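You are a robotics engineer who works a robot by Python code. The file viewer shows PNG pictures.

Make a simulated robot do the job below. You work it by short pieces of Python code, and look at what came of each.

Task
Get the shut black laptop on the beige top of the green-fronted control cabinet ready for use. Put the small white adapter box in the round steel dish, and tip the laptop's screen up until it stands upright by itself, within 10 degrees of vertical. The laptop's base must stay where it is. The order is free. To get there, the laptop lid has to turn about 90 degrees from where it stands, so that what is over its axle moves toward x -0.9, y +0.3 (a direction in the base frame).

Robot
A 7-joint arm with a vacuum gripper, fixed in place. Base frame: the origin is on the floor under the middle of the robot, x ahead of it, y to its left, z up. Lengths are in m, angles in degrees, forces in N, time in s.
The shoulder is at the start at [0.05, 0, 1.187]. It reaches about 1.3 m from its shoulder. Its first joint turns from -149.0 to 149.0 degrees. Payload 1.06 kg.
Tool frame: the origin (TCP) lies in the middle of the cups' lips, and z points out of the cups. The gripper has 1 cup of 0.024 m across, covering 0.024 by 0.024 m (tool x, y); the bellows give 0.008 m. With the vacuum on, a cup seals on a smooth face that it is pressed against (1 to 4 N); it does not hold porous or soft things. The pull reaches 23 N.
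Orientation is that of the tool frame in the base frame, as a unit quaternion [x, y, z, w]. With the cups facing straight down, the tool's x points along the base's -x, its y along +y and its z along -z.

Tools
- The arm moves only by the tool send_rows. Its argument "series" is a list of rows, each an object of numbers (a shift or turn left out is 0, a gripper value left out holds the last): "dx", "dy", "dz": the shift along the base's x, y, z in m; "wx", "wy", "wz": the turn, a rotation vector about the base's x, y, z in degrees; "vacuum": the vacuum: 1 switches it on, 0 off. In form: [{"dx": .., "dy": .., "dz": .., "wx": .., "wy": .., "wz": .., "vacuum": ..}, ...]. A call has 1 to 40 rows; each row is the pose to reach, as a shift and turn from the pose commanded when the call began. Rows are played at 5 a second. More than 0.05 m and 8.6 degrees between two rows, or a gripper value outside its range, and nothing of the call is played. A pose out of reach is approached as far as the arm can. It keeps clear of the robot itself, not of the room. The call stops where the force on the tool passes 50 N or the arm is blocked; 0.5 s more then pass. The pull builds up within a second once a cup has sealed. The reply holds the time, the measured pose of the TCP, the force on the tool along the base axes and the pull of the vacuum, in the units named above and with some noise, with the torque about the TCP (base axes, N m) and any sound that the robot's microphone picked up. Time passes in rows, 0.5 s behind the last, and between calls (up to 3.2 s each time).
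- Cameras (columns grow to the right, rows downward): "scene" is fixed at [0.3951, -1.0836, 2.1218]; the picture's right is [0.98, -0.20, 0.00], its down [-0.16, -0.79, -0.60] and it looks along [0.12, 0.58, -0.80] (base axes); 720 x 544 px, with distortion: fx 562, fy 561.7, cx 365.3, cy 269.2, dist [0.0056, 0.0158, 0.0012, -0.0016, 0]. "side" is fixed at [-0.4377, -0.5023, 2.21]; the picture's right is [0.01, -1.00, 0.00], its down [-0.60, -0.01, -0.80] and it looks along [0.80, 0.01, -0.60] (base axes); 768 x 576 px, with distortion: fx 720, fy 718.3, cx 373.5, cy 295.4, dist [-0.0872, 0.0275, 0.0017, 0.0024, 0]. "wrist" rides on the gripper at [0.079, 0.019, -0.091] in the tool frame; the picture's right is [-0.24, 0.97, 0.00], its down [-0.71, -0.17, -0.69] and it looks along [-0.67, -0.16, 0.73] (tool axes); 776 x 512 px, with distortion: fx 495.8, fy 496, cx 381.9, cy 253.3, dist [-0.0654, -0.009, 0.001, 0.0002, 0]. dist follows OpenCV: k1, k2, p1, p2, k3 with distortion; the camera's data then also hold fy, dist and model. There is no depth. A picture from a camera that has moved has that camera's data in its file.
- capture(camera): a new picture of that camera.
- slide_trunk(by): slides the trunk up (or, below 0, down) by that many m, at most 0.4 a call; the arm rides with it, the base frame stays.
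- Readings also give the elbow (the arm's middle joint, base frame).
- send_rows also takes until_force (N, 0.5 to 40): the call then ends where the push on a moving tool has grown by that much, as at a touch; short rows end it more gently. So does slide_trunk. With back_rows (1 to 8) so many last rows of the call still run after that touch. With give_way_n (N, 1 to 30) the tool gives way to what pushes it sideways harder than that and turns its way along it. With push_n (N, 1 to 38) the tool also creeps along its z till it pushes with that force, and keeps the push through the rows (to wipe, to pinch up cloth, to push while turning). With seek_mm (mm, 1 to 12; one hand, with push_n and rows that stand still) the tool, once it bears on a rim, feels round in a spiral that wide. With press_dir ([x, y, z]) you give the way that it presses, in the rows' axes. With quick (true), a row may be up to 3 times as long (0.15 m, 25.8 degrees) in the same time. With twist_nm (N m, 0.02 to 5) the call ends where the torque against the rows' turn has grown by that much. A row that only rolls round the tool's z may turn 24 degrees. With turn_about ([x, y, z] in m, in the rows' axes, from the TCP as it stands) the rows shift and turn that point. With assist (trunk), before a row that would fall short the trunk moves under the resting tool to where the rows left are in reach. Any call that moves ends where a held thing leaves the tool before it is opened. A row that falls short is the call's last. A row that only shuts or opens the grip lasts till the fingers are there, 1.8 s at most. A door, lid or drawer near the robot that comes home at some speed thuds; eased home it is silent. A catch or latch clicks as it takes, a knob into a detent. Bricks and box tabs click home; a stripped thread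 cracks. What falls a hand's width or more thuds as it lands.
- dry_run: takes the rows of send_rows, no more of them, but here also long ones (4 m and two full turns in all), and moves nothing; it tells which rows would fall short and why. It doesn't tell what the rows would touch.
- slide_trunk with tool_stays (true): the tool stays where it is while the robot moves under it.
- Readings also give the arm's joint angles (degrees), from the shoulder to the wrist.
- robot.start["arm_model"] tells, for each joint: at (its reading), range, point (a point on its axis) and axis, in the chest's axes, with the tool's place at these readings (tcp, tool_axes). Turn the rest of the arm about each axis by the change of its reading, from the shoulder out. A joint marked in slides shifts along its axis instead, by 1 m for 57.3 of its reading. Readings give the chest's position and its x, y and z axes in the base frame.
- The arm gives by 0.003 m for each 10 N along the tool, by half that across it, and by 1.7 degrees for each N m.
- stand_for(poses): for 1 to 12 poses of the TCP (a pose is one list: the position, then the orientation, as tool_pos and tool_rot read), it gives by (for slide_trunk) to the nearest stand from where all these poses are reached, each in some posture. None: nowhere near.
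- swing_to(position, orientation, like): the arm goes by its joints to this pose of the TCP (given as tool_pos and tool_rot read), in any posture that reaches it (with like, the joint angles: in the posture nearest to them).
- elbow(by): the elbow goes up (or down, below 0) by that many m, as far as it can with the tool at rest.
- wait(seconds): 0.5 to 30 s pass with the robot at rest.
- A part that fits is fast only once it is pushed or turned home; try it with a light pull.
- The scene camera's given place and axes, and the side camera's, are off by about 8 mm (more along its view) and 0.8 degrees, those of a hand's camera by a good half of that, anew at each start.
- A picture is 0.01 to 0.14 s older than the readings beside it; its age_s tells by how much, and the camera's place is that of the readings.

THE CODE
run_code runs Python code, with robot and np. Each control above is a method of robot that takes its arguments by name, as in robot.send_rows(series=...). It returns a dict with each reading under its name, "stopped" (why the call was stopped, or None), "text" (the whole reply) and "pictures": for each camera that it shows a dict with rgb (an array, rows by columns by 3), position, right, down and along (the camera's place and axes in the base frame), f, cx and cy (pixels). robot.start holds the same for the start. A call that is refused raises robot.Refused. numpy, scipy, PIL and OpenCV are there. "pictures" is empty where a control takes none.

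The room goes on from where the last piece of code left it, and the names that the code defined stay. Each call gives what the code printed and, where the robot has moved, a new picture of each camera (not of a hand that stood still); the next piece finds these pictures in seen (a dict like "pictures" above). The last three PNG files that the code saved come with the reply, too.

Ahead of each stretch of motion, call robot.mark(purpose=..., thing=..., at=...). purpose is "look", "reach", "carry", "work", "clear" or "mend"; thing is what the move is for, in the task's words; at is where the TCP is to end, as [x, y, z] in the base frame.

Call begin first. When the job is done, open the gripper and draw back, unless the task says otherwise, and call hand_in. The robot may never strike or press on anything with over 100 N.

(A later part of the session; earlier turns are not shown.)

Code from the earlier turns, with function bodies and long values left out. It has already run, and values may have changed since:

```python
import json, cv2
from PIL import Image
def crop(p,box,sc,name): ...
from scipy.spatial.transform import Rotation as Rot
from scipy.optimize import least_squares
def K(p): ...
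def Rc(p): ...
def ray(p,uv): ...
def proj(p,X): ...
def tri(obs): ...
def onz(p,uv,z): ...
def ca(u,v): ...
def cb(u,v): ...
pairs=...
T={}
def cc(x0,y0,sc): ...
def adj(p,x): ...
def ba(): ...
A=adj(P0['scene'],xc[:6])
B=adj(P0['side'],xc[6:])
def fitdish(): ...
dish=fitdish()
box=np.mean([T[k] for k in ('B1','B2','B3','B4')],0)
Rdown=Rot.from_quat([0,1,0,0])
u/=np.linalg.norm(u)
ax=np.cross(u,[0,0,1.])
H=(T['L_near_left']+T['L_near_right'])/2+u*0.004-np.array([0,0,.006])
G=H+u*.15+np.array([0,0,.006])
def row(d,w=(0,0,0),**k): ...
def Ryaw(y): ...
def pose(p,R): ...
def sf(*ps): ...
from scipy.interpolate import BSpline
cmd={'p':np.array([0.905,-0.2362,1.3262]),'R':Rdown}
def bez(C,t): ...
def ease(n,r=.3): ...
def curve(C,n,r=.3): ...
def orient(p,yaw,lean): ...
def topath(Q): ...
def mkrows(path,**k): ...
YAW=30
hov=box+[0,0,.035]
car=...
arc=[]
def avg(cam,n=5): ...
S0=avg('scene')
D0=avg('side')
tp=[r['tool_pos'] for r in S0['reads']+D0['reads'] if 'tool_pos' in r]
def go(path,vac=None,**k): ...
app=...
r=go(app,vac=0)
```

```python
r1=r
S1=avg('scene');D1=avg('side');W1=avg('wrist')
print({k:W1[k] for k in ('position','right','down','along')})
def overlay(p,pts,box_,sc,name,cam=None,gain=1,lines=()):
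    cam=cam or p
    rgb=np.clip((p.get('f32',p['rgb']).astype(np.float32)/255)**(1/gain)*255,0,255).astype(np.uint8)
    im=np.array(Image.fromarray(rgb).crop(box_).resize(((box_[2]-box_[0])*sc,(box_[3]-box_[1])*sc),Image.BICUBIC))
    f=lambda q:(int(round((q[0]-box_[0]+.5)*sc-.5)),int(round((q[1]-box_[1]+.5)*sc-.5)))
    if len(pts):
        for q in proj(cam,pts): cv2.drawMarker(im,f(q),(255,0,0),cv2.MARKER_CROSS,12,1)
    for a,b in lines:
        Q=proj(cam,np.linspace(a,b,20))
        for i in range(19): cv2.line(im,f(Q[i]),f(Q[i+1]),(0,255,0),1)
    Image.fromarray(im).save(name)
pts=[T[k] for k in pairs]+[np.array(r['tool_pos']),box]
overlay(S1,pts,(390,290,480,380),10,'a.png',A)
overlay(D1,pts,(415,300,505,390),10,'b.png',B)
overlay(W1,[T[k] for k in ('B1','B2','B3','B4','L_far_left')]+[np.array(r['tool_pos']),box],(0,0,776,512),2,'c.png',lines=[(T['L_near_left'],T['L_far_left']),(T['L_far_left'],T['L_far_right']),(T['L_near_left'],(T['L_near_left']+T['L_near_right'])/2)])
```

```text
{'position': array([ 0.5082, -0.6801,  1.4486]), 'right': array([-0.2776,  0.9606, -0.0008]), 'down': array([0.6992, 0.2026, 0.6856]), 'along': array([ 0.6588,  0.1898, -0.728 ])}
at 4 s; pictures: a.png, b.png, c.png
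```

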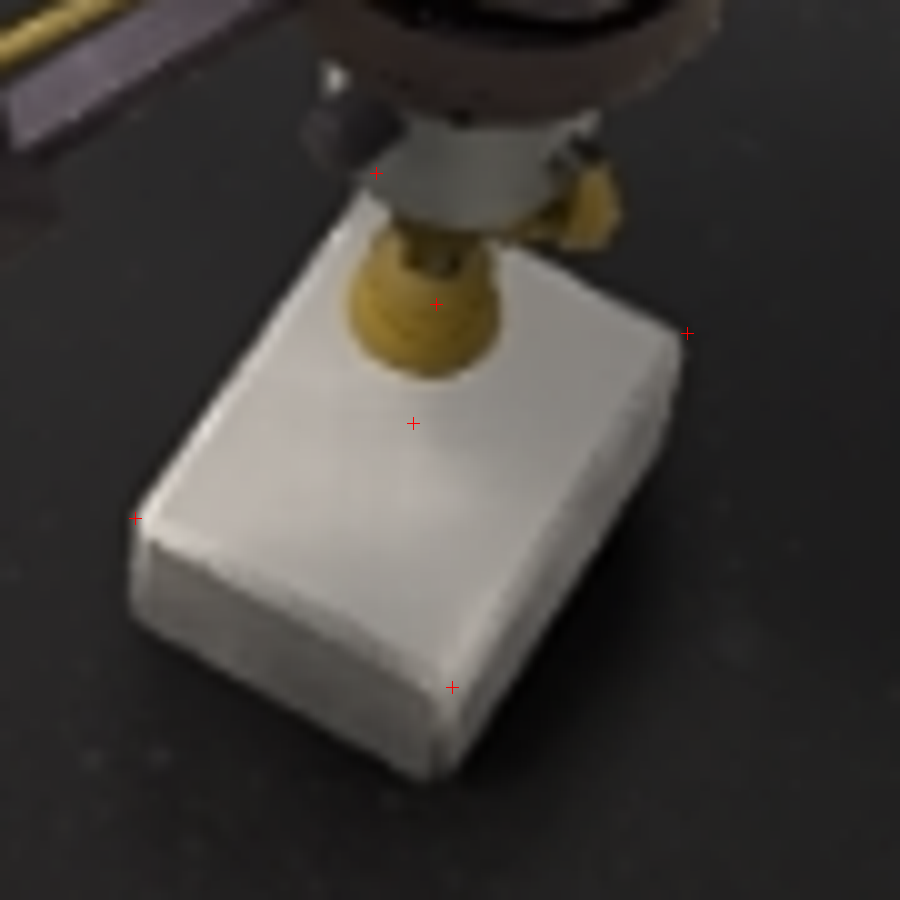

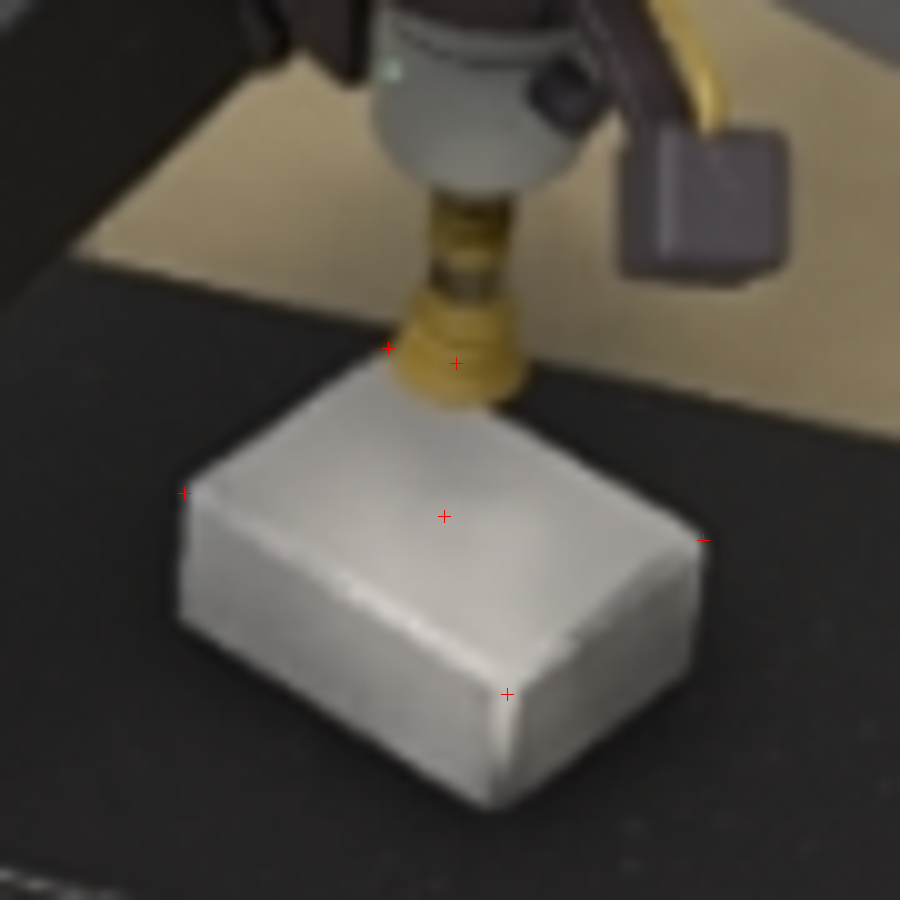

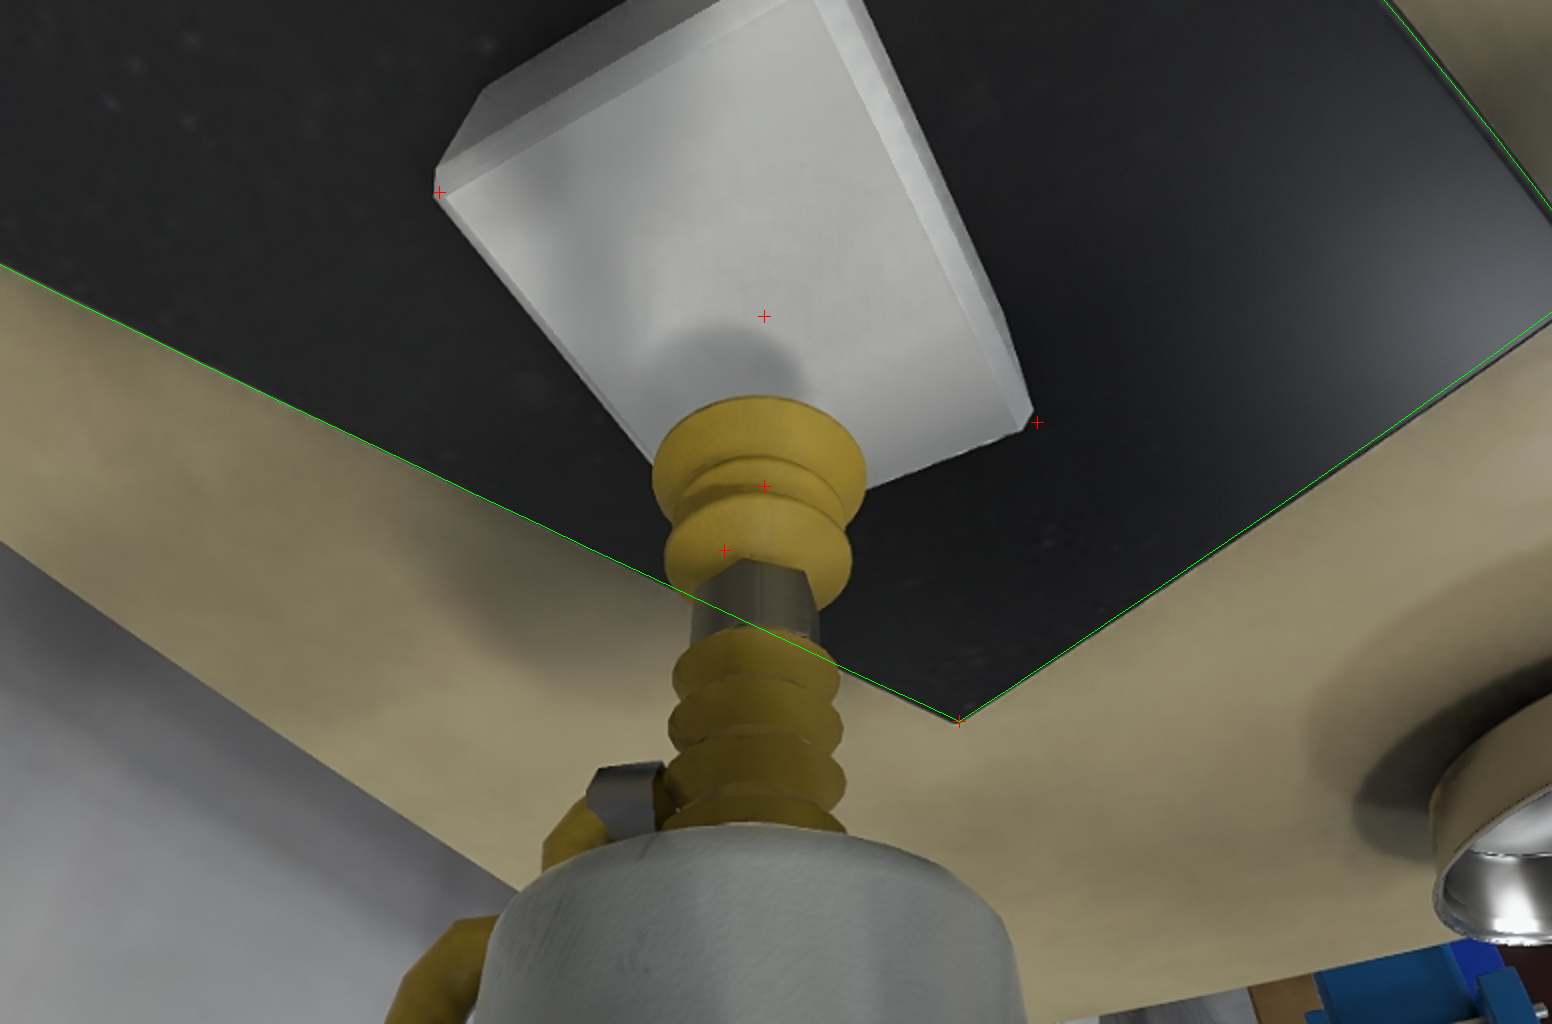

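```python
path=[(np.array([box[0],box[1],z]),Ryaw(YAW)) for z in list(np.arange(1.3535,1.3284,-.005))+list(np.arange(1.326,1.312,-.002))]
rows=mkrows(path)
for i,q in enumerate(rows): q['vacuum']=1 if i>=4 else 0
r=robot.send_rows(series=rows,until_force=2.5);print(r['text'],r['stopped'])
```

```text
time_s: 6.3
tool_pos: [0.585, -0.6592, 1.3256]
tool_rot: [-0.257, 0.966, -0.001, 0.0]
contact_force: [-0.2, -0.4, 0.1]
moment: [-0.01, -0.01, 0.01]
pull: 22.5
joint angles: [50.9, 111.3, 12.7, 12.0, 0.0, -111.3, -80.7]
elbow: [0.529, -0.5895, 1.4812]
joints allow a turn about the tool's z of: [40.0, -90.0]
trunk travel left (down, up): [-0.682, 0.028]
chest position: [0.0005, -0.0001, 1.1872]
chest axes: [[1.0, 0.0, -0.0001], [0.0, 1.0, 0.0001], [0.0001, -0.0001, 1.0]]
stopped in row 9: the force on the tool changed by as much as was asked; the commanded pose now lies on the row's line, as far along as the tool got stopped in row 9: the force on the tool changed by as much as was asked; the commanded pose now lies on the row's line, as far along as the tool got
at 6 s; pictures: scene, wrist, side
```

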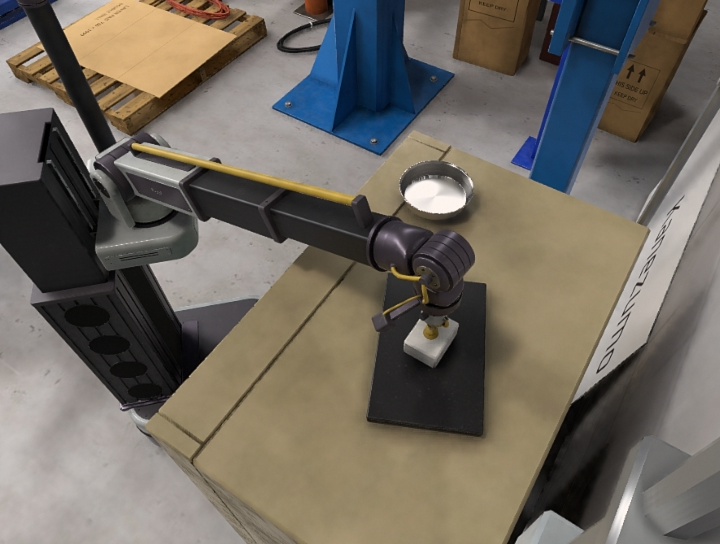

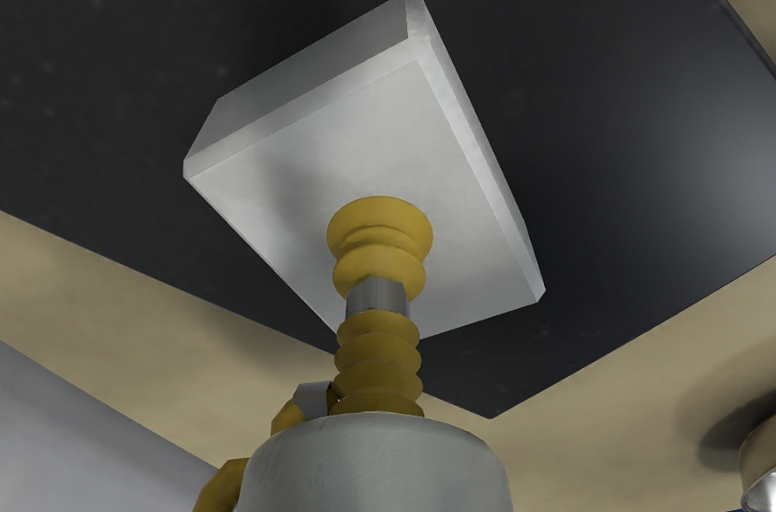

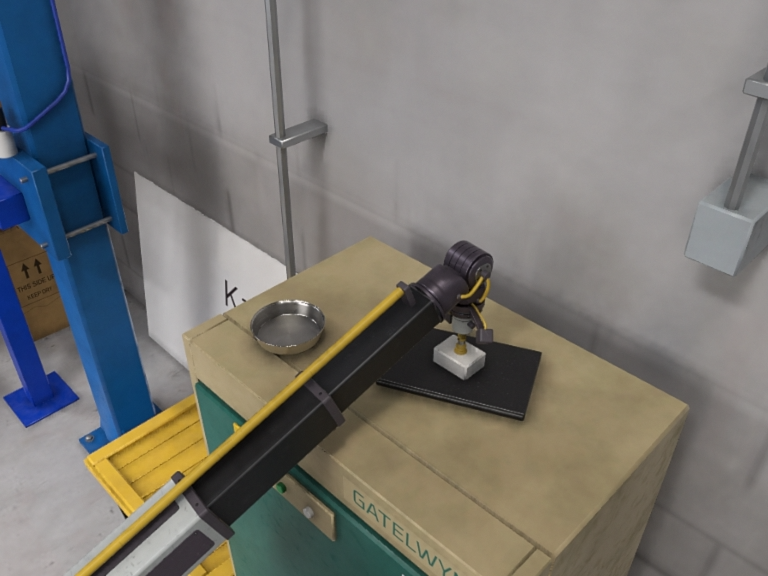

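```python
r2=r;W2=avg('wrist')
cmd['p']=np.array([box[0],box[1],1.325])
b0=cmd['p'].copy()
car=topath(curve([[*b0,YAW,0],[b0[0],b0[1],1.365,YAW,0],[.63,-.51,1.378,YAW,4],[dish[0]-.012,dish[1]-.04,1.374,YAW,5.5],[dish[0],dish[1],1.37,YAW,5],[dish[0],dish[1],1.345,YAW,2.5],[dish[0],dish[1],1.32,YAW,0]],21,r=.4))
print(np.array([p for p,R in car]))
d=robot.dry_run(series=mkrows(car))['text'];print(d)
if d.startswith('every'):
    robot.mark(purpose='carry',thing='small white adapter box',at=[float(dish[0]),float(dish[1]),1.308])
    r=go(car,vac=1)
```

```text
[[ 0.5845 -0.6581  1.3276]
 [ 0.585  -0.6565  1.335 ]
 [ 0.587  -0.6501  1.3452]
 [ 0.591  -0.637   1.3548]
 [ 0.5966 -0.6188  1.3621]
 [ 0.6035 -0.5969  1.3672]
 [ 0.6111 -0.5725  1.3707]
 [ 0.6191 -0.5467  1.3728]
 [ 0.6274 -0.5206  1.3742]
 [ 0.6358 -0.4944  1.375 ]
 [ 0.6442 -0.4683  1.3755]
 [ 0.6527 -0.4422  1.3755]
 [ 0.6613 -0.4161  1.3751]
 [ 0.6697 -0.3903  1.3743]
 [ 0.6777 -0.3659  1.3731]
 [ 0.6847 -0.3436  1.3704]
 [ 0.6894 -0.3283  1.3589]
 [ 0.6902 -0.3255  1.3425]
 [ 0.6903 -0.3252  1.3302]
 [ 0.6903 -0.3252  1.3226]
 [ 0.6903 -0.3252  1.32  ]]
every row is in reach
time_s: 10.8
tool_pos: [0.6911, -0.3251, 1.3191]
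tool_rot: [-0.259, 0.966, -0.002, 0.0]
contact_force: [0.7, -0.7, -2.5]
moment: [0.02, 0.03, 0.0]
pull: 22.7
joint angles: [26.9, 114.4, 9.1, 8.6, -0.1, -114.3, -56.9]
elbow: [0.608, -0.2827, 1.4724]
joints allow a turn about the tool's z of: [10.0, -110.0]
trunk travel left (down, up): [-0.682, 0.028]
chest position: [0.0006, -0.0, 1.1872]
chest axes: [[1.0, 0.0, -0.0002], [0.0, 1.0, 0.0], [0.0002, 0.0, 1.0]]
at 11 s; pictures: scene, wrist, side
```

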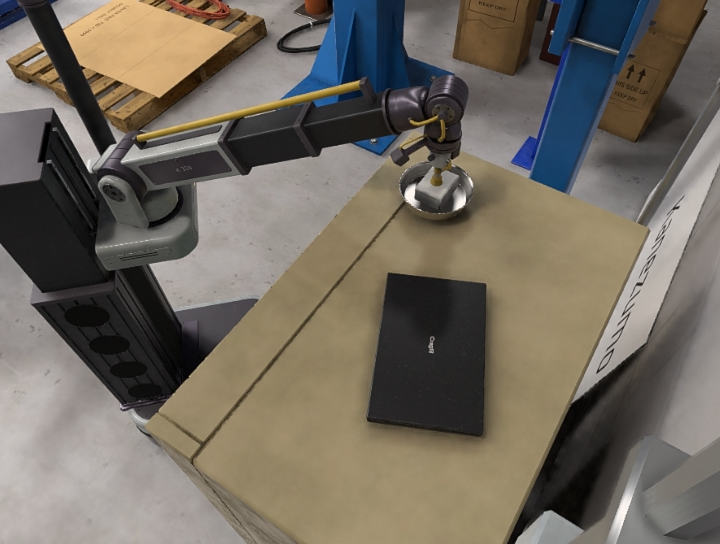

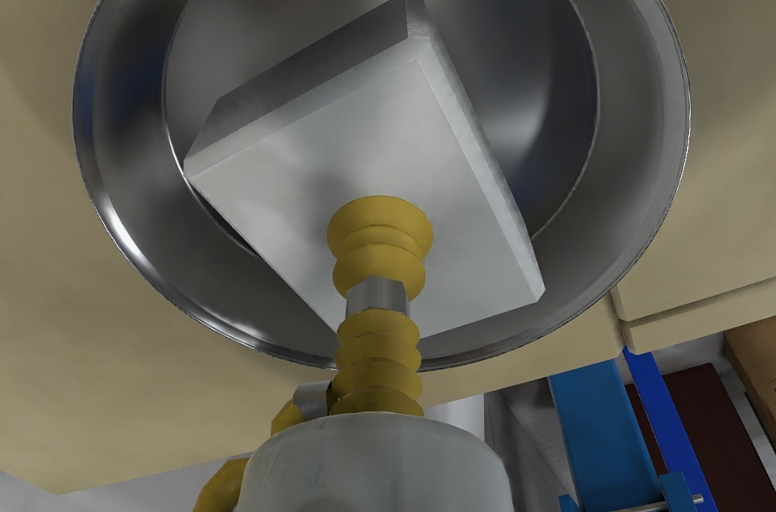

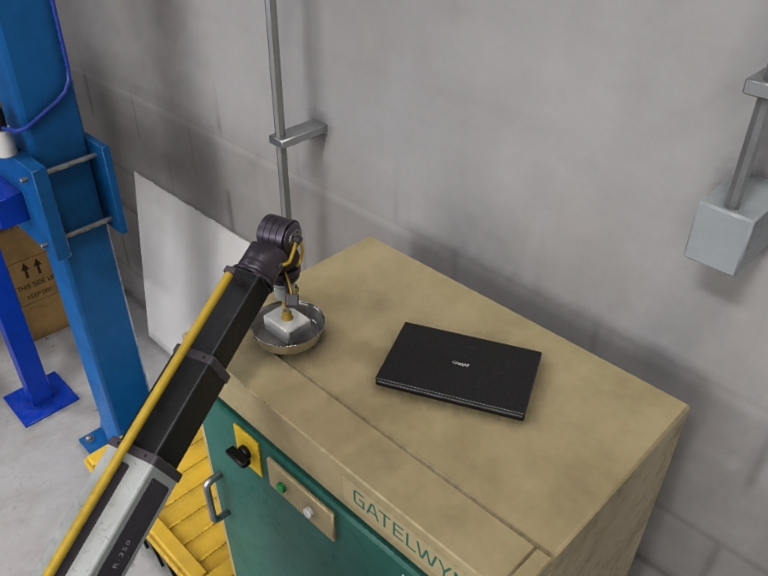

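```python
path=[(np.array([dish[0],dish[1],z]),Ryaw(YAW)) for z in [1.3165,1.313]+list(np.arange(1.3105,1.296,-.002))]
r=robot.send_rows(series=mkrows(path,vacuum=1),until_force=3);print(r['text'])
```

```text
time_s: 12.0
tool_pos: [0.6922, -0.3259, 1.3147]
tool_rot: [-0.259, 0.966, -0.002, 0.0]
contact_force: [0.3, 0.1, -1.3]
moment: [0.02, -0.02, -0.01]
pull: 22.6
joint angles: [26.9, 114.0, 9.1, 8.5, -0.1, -113.9, -56.9]
elbow: [0.6118, -0.2842, 1.4688]
joints allow a turn about the tool's z of: [10.0, -110.0]
trunk travel left (down, up): [-0.682, 0.028]
chest position: [0.0004, -0.0, 1.1872]
chest axes: [[1.0, 0.0, 0.0], [0.0, 1.0, 0.0], [0.0, 0.0, 1.0]]
stopped in row 3: the force on the tool changed by as much as was asked; the commanded pose now lies on the row's line, as far along as the tool got
at 12 s; pictures: scene, wrist, side
```

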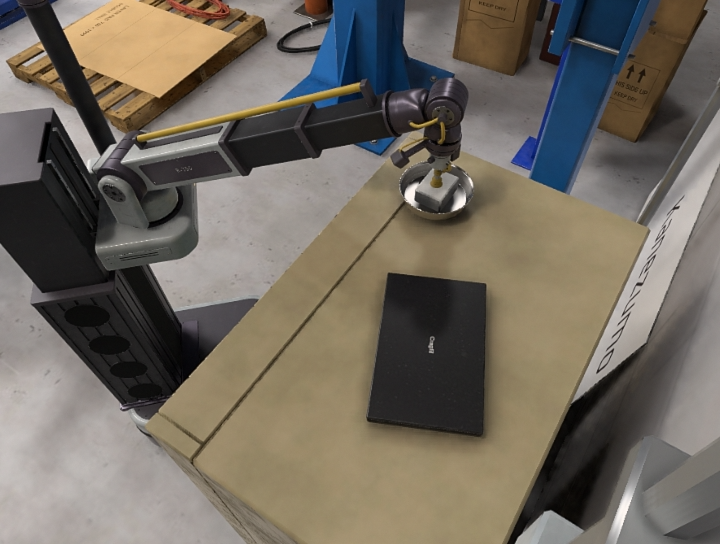

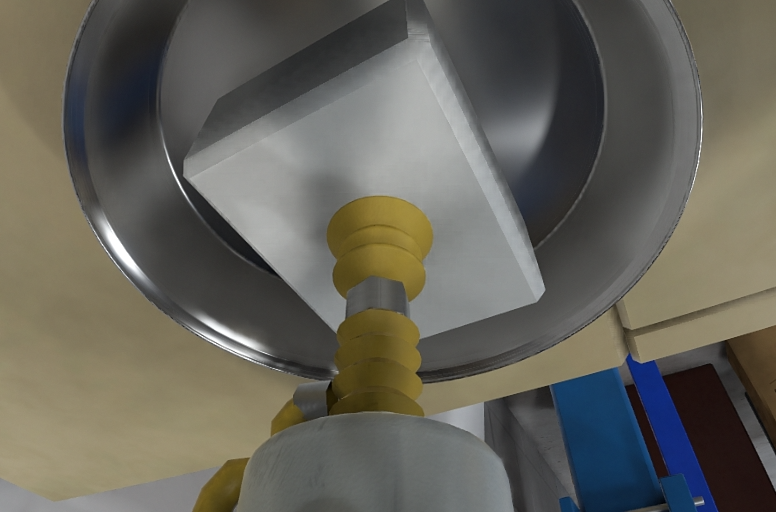

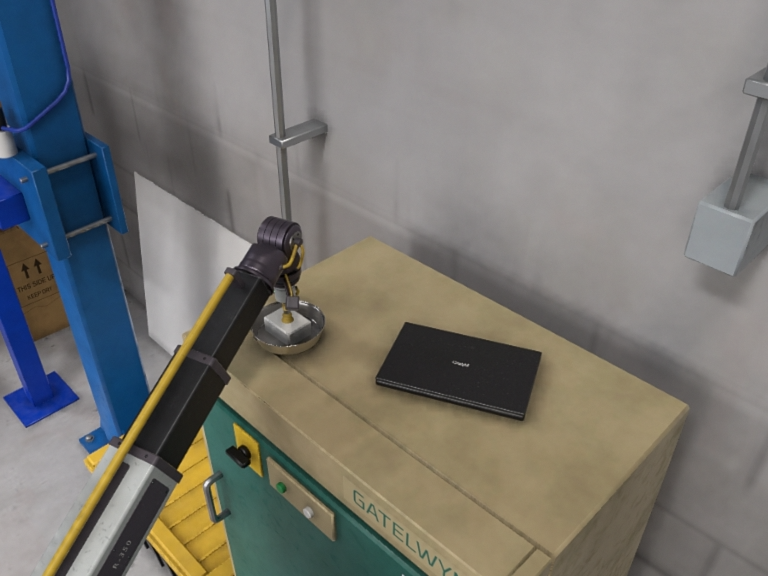

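```python
r3=r;W3=avg('wrist');S3=avg('scene',8);D3=avg('side',8)
print(W3['position'],W2['position'])
def circ(p,uvs,z):
    Q=np.array([onz(p,q,z)[:2] for q in uvs]);o=least_squares(lambda x:np.linalg.norm(Q-x[:2],axis=1)-x[2],[.69,-.325,.06]);return o.x,np.abs(o.fun).max()
rimW=[(80,2),(63,125),(90,228),(170,320),(270,368),(440,381),(560,341),(660,252),(702,125),(672,2)]
flW=[(176,2),(158,100),(178,180),(230,245),(270,273),(540,245),(590,180),(605,100),(577,2)]
for z in (1.305,1.31,1.315): print('rim',z,circ(W3,rimW,z))
for z in (1.268,1.273,1.278,1.283): print('floor',z,circ(W3,flW,z))
overlay(W3,[],(0,0,776,512),2,'c.png',gain=1.4)
overlay(S3,[],(390,145,485,230),10,'a.png')
overlay(D3,[],(240,285,335,365),10,'b.png')
```

```text
[ 0.6146 -0.3484  1.4057] [ 0.5088 -0.6815  1.4161]
rim 1.305 (array([ 0.6944, -0.3256,  0.0798]), np.float64(0.0011371008466059263))
rim 1.31 (array([ 0.6904, -0.3268,  0.0759]), np.float64(0.001080638346628096))
rim 1.315 (array([ 0.6864, -0.3279,  0.0719]), np.float64(0.0010241812410400342))
floor 1.268 (array([ 0.697 , -0.3245,  0.0705]), np.float64(0.0016378146599788368))
floor 1.273 (array([ 0.694 , -0.3254,  0.068 ]), np.float64(0.0015783442408415088))
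floor 1.278 (array([ 0.691 , -0.3263,  0.0654]), np.float64(0.0015188749711515792))
floor 1.283 (array([ 0.6881, -0.3271,  0.0629]), np.float64(0.001459405707155026))
at 12 s; pictures: c.png, a.png, b.png
```

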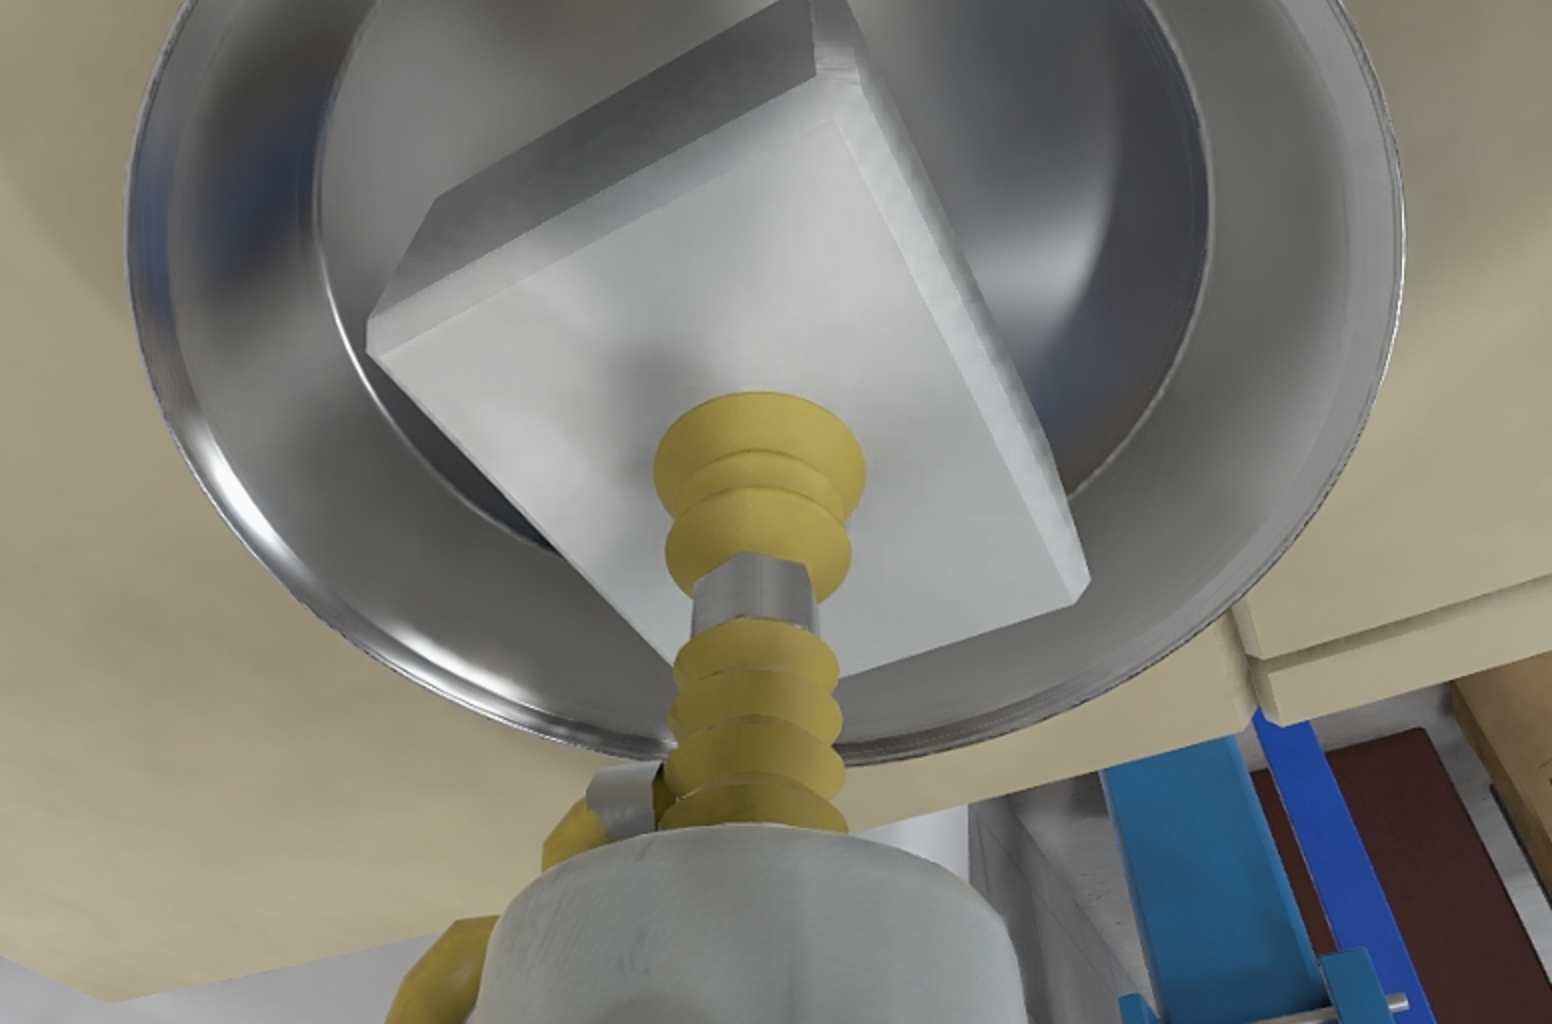

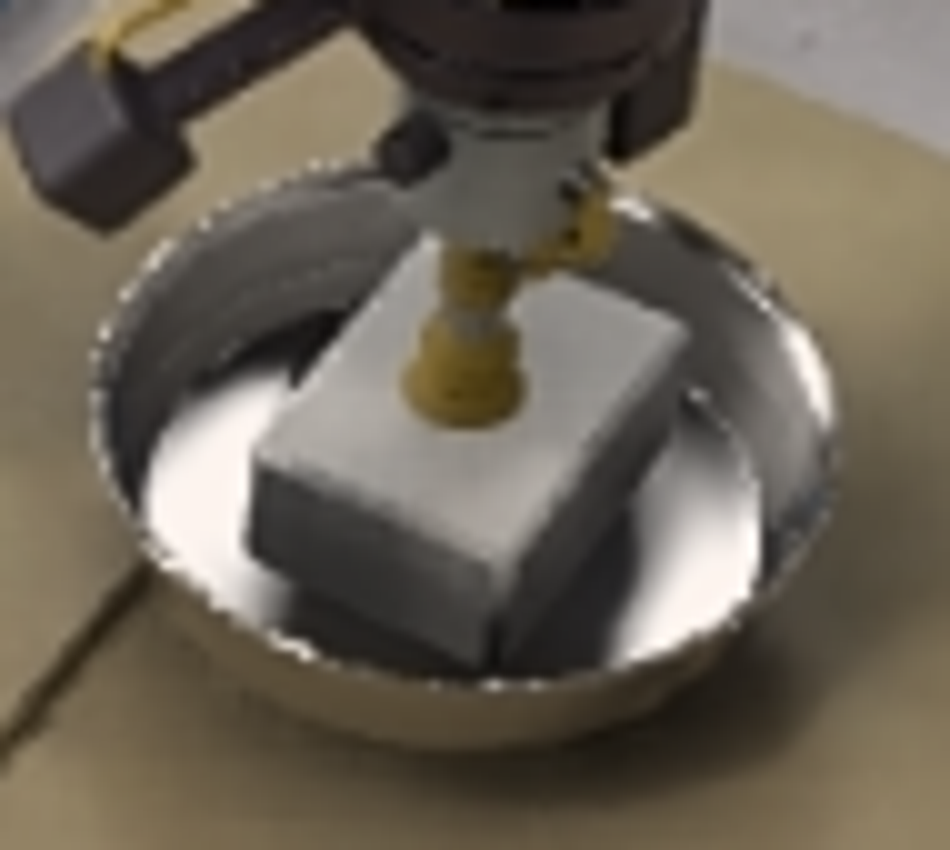

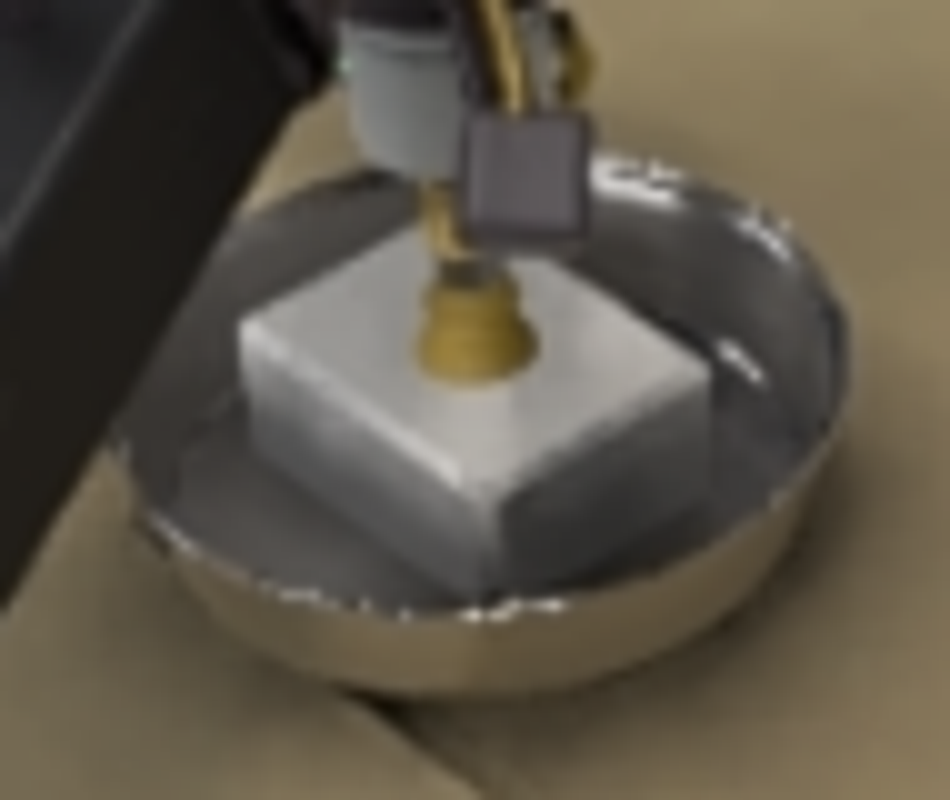

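```python
overlay(S3,[T[k] for k in pairs if k[0]=='L'],(355,395,425,440),18,'a.png',A,gain=2.0)
overlay(D3,[T[k] for k in pairs if k[0]=='L'],(475,380,545,428),18,'b.png',B,gain=2.0)
overlay(W1,[],(660,0,776,200),6,'c.png',gain=2.0)
```

```text
at 12 s; pictures: a.png, b.png, c.png
```

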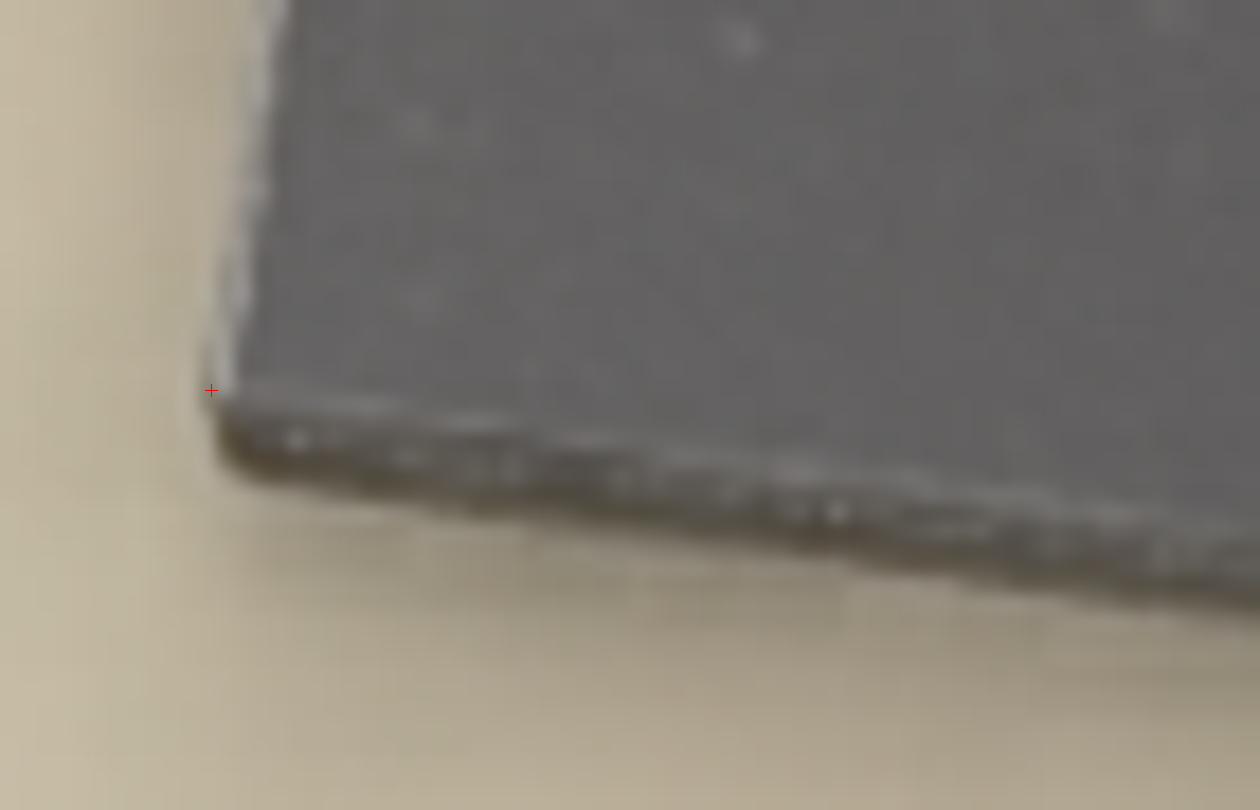

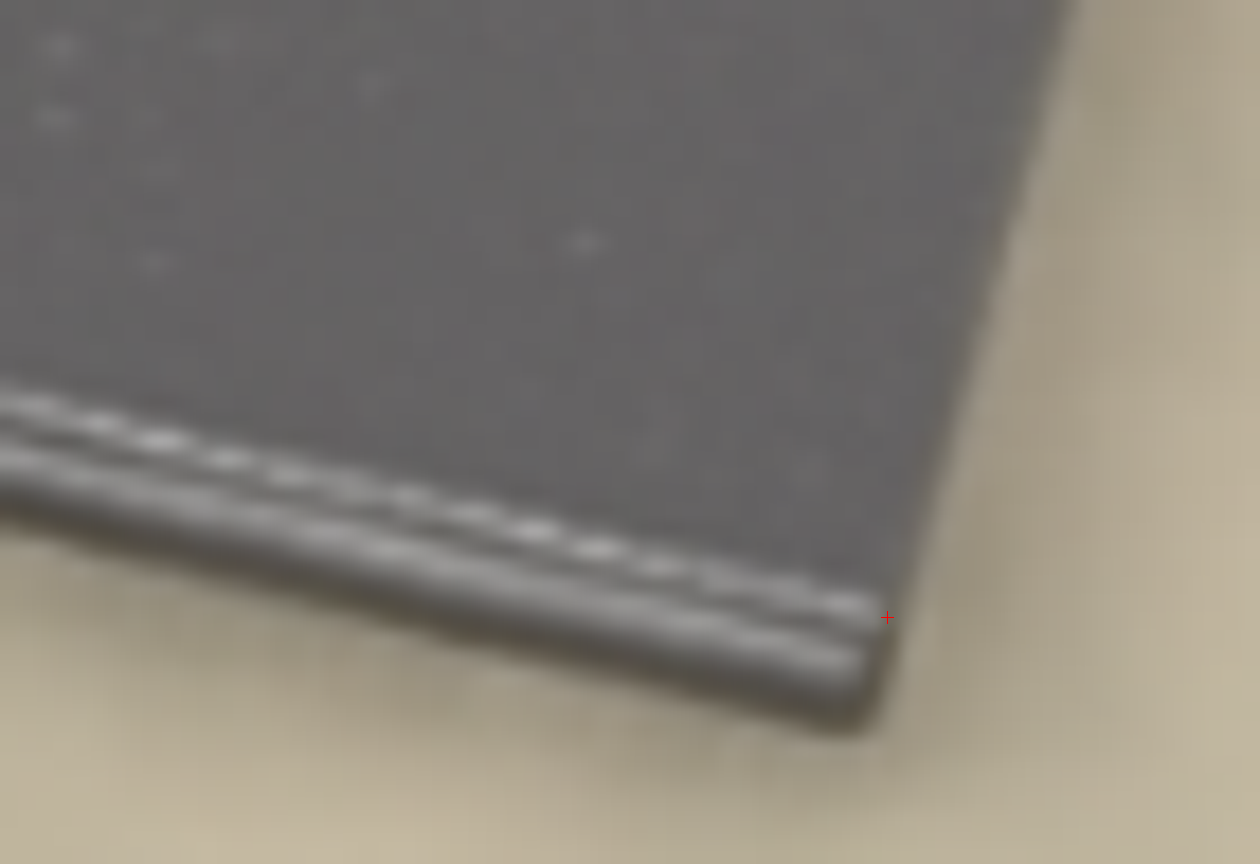

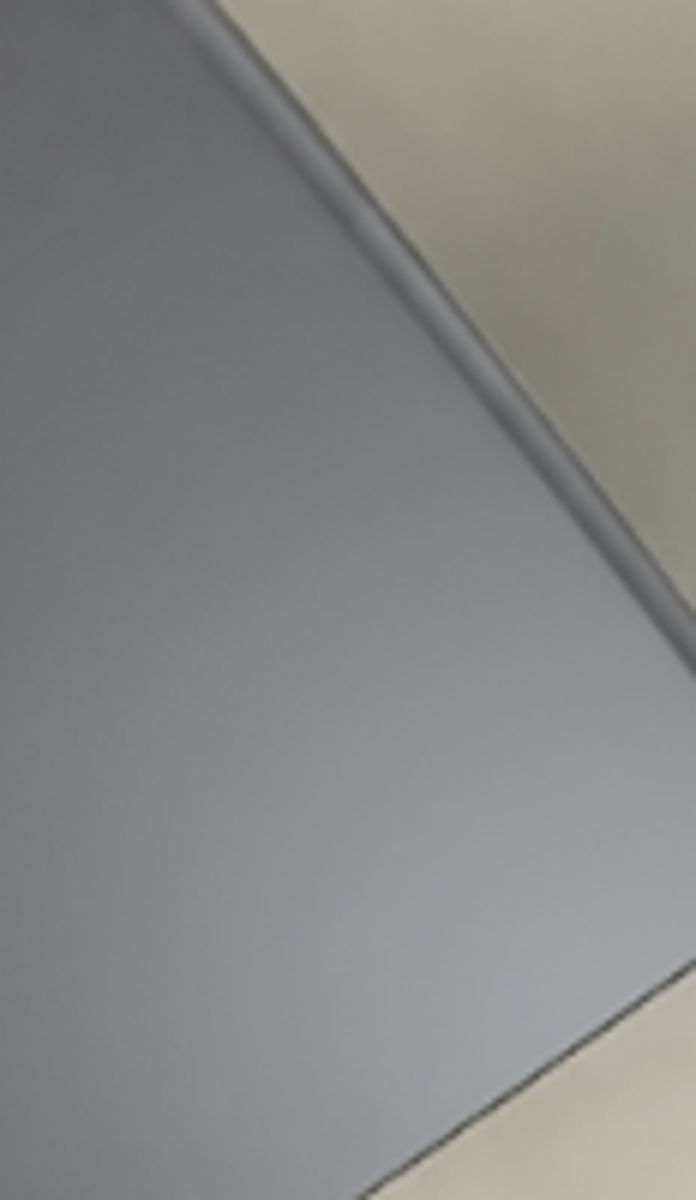

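```python
cmd['p']=np.array([dish[0],dish[1],1.3142])
E=(T['L_near_left']+T['L_near_right'])/2
G=E+u*0.156;G[2]=1.291
d0=cmd['p'].copy()
mv=topath(curve([[*d0,YAW,0],[d0[0],d0[1]-.002,1.342,YAW,2.5],[.68,-.42,1.345,YAW,2],[G[0]+.01,G[1]+.08,1.335,YAW,0],[G[0],G[1]+.002,1.325,YAW,0],[G[0],G[1],1.304,YAW,0]],17,r=.4))
print(G,np.array([p for p,R in mv]))
d=robot.dry_run(series=mkrows(mv))['text'];print(d)
if d.startswith('every'):
    robot.mark(purpose='clear',thing='small white adapter box',at=[float(v) for v in d0])
    r=robot.send_rows(series=[row((0,0,0),vacuum=0)]);print(r['text'])
    if r['pull']>1: r=robot.wait(seconds=.5);print(r['text'])
    if r['pull']<1:
        robot.mark(purpose='reach',thing='laptop lid',at=[float(v) for v in G])
        r=go(mv,vac=0)
```

```text
[ 0.6487 -0.6857  1.291 ] [[ 0.6903 -0.3257  1.3178]
 [ 0.6898 -0.3308  1.3273]
 [ 0.6882 -0.3455  1.3361]
 [ 0.6857 -0.3679  1.3409]
 [ 0.6827 -0.3952  1.3426]
 [ 0.6793 -0.4255  1.3426]
 [ 0.6757 -0.4571  1.3419]
 [ 0.6721 -0.4888  1.3407]
 [ 0.6684 -0.5205  1.3392]
 [ 0.6647 -0.5522  1.3373]
 [ 0.661  -0.5837  1.335 ]
 [ 0.6574 -0.6139  1.3324]
 [ 0.6541 -0.641   1.329 ]
 [ 0.6513 -0.6633  1.3239]
 [ 0.6494 -0.6787  1.3162]
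 [ 0.6487 -0.685   1.3076]
 [ 0.6487 -0.6857  1.304 ]]
every row is in reach
time_s: 12.8
tool_pos: [0.6924, -0.3261, 1.3146]
tool_rot: [-0.259, 0.966, -0.002, 0.0]
contact_force: [-0.3, 0.1, 0.3]
mean force: [-0.08, -0.05, -0.63]
moment: [-0.01, -0.02, 0.0]
pull: 0.2
joint angles: [26.9, 114.0, 9.1, 8.5, -0.1, -113.9, -56.9]
elbow: [0.6118, -0.2842, 1.4688]
joints allow a turn about the tool's z of: [10.0, -110.0]
trunk travel left (down, up): [-0.682, 0.028]
chest position: [0.0004, -0.0, 1.1872]
chest axes: [[1.0, 0.0, 0.0], [0.0, 1.0, 0.0], [0.0, 0.0, 1.0]]
time_s: 16.7
tool_pos: [0.6508, -0.6876, 1.3051]
tool_rot: [-0.259, 0.966, -0.002, 0.0]
contact_force: [0.0, -0.1, 0.4]
moment: [0.0, -0.02, -0.01]
pull: 0.1
joint angles: [48.8, 108.9, 14.1, 13.6, -0.1, -108.8, -78.8]
elbow: [0.5871, -0.6164, 1.4663]
joints allow a turn about the tool's z of: [250.0, -90.0]
trunk travel left (down, up): [-0.682, 0.028]
chest position: [0.0004, -0.0, 1.1872]
chest axes: [[1.0, 0.0, 0.0], [0.0, 1.0, 0.0], [0.0, 0.0, 1.0]]
at 17 s; pictures: scene, wrist, side
```

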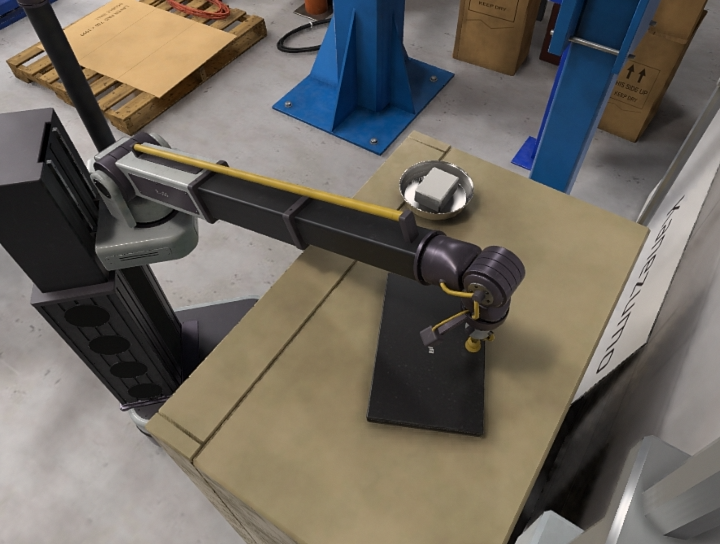

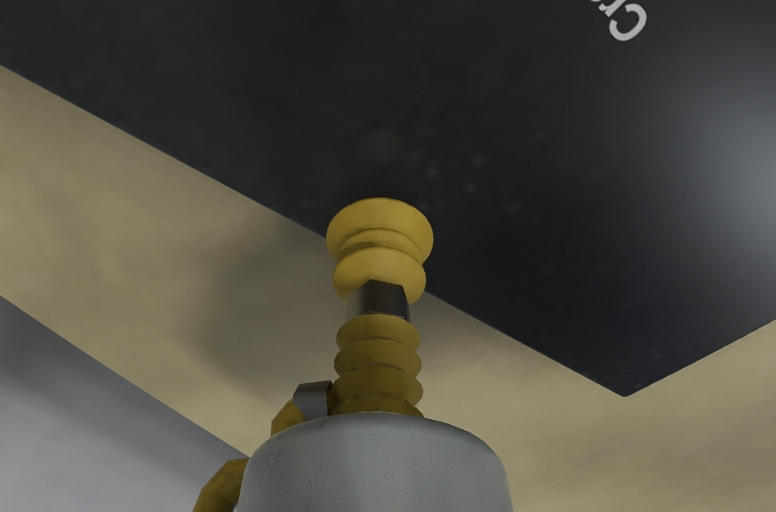

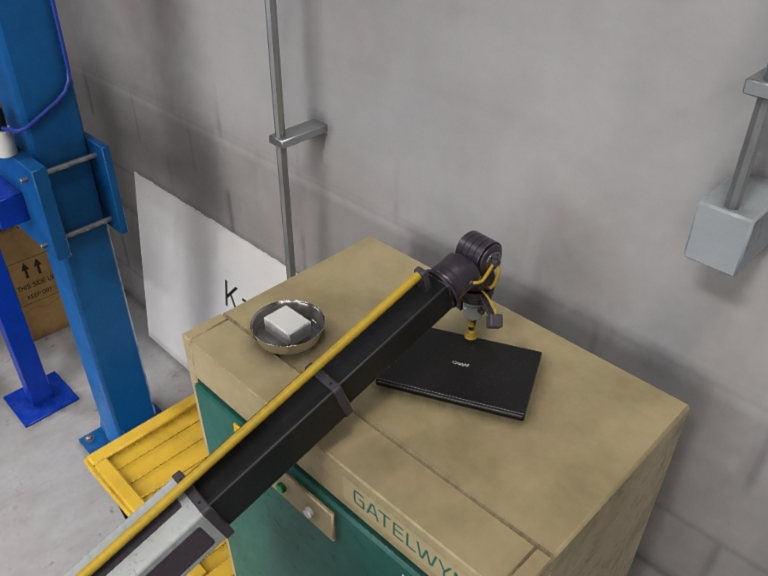

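```python
r4=r;W4=avg('wrist');S4=avg('scene');D4=avg('side')
from scipy.ndimage import map_coordinates
def edge(p,a,b,n=25,w=6,ch=0):
    a=np.array(a,float);b=np.array(b,float);t=(b-a)/np.linalg.norm(b-a);nn=np.array([-t[1],t[0]]);im=p['f32'][...,ch];out=[]
    ss=np.arange(-w,w+.01,.1)
    for q in np.linspace(a,b,n):
        pr=np.mean([map_coordinates(im,[(q[1]+k*t[1]+ss*nn[1]),(q[0]+k*t[0]+ss*nn[0])],order=1,mode='nearest') for k in (-1.5,-.5,.5,1.5)],0)
        g=np.abs(np.convolve(np.gradient(pr),np.hanning(15),'same'));i=np.argmax(g)
        lo,hi=max(0,i-15),min(len(ss),i+16);gg=np.maximum(g[lo:hi]-.3*g[i],0)
        out.append(q+nn*(gg@ss[lo:hi]/gg.sum()))
    return np.array(out)
def lin(Q):
    c=Q.mean(0);v=np.linalg.svd(Q-c)[2][0];return c,v
e4=np.r_[edge(W4,(5,68),(315,232)),edge(W4,(440,299),(610,389))]
s4=edge(W4,(640,389),(770,322))
e1=np.r_[edge(W1,(5,134),(320,288)),edge(W1,(430,339),(470,358),6)]
s1=edge(W1,(490,354),(770,165))
n1=edge(W1,(698,3),(772,98))
for z in (1.289,1.291,1.293):
    print('z',z)
    for nm,p,e in (('far4',W4,e4),('far1',W1,e1),('near1',W1,n1),('side4',W4,s4),('side1',W1,s1)):
        c,v=lin(np.array([onz(p,q,z) for q in e]));print(nm,round(np.degrees(np.arctan2(v[1],v[0]))%90-90,2),round((c-E)@u,4),round((c-E)@ax,4))
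print('tcp',(np.array(r4['tool_pos'])-E)@u,(np.array(r4['tool_pos'])-E)@ax, np.degrees(np.arctan2(u[1],u[0])))
print(tri([(W1,(479.5,362)),(W2,(492,418.5)),(W4,(624.5,397))]))
for W,rr in ((W1,r1),(W2,r2),(W3,r3),(W4,r4)):
    R=Rot.from_quat(rr['tool_rot']);print(R.inv().apply(W['position']-rr['tool_pos']),proj(W,rr['tool_pos']))
```

```text
z 1.289
far4 -20.57 0.1796 -0.014
far1 -20.52 0.178 0.0091
near1 -20.44 -0.0007 -0.0865
side4 -21.32 0.1448 -0.1433
side1 -20.9 0.0845 -0.1401
z 1.291
far4 -20.57 0.1779 -0.0129
far1 -20.52 0.1761 0.0095
near1 -20.44 -0.0004 -0.0849
side4 -21.32 0.1439 -0.1397
side1 -20.9 0.0837 -0.1378
z 1.293
far4 -20.57 0.1763 -0.0117
far1 -20.52 0.1741 0.0099
near1 -20.44 -0.0002 -0.0833
side4 -21.32 0.1429 -0.1361
side1 -20.9 0.0829 -0.1355
tcp 0.15862083074618477 0.0010207872826647206 -19.978111772174547
(array([ 0.7172, -0.5631,  1.2907]), [0.0010233169005882902, 0.0006851330347212765, 0.0006410788122558004])
[ 0.0777  0.0188 -0.0886] [[381.8134 242.6302]]
[ 0.0773  0.0183 -0.0905] [[382.7739 236.1935]]
[ 0.0785  0.019  -0.091 ] [[381.8727 238.7079]]
[ 0.0785  0.0194 -0.0911] [[379.7268 238.9151]]
at 17 s; pictures: none, as the robot has not moved
```

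```python
cmd['p']=np.array([0.6506,-0.6870,1.3048])
st=cmd['p'].copy()
zs=[1.3005,1.296]+list(np.arange(1.2935,1.282,-.002))
path=[(np.r_[(st-u*.002*min(1,(i+1)/2))[:2],z],Ryaw(YAW)) for i,z in enumerate(zs)]
r=robot.send_rows(series=mkrows(path,vacuum=1),until_force=2.5);print(r['text'])
```

```text
time_s: 18.4
tool_pos: [0.6468, -0.6869, 1.2902]
tool_rot: [-0.259, 0.966, -0.003, 0.0]
contact_force: [-0.7, 0.5, -0.2]
moment: [-0.03, -0.05, 0.03]
pull: 22.7
joint angles: [49.0, 108.0, 13.9, 13.4, 0.0, -107.8, -79.0]
elbow: [0.5822, -0.6139, 1.4496]
joints allow a turn about the tool's z of: [250.0, -90.0]
trunk travel left (down, up): [-0.682, 0.028]
chest position: [0.0005, -0.0001, 1.1872]
chest axes: [[1.0, 0.0, -0.0001], [0.0, 1.0, 0.0001], [0.0001, -0.0001, 1.0]]
stopped in row 6: the force on the tool changed by as much as was asked; the commanded pose now lies on the row's line, as far along as the tool got
at 18 s; pictures: scene, wrist, side
```

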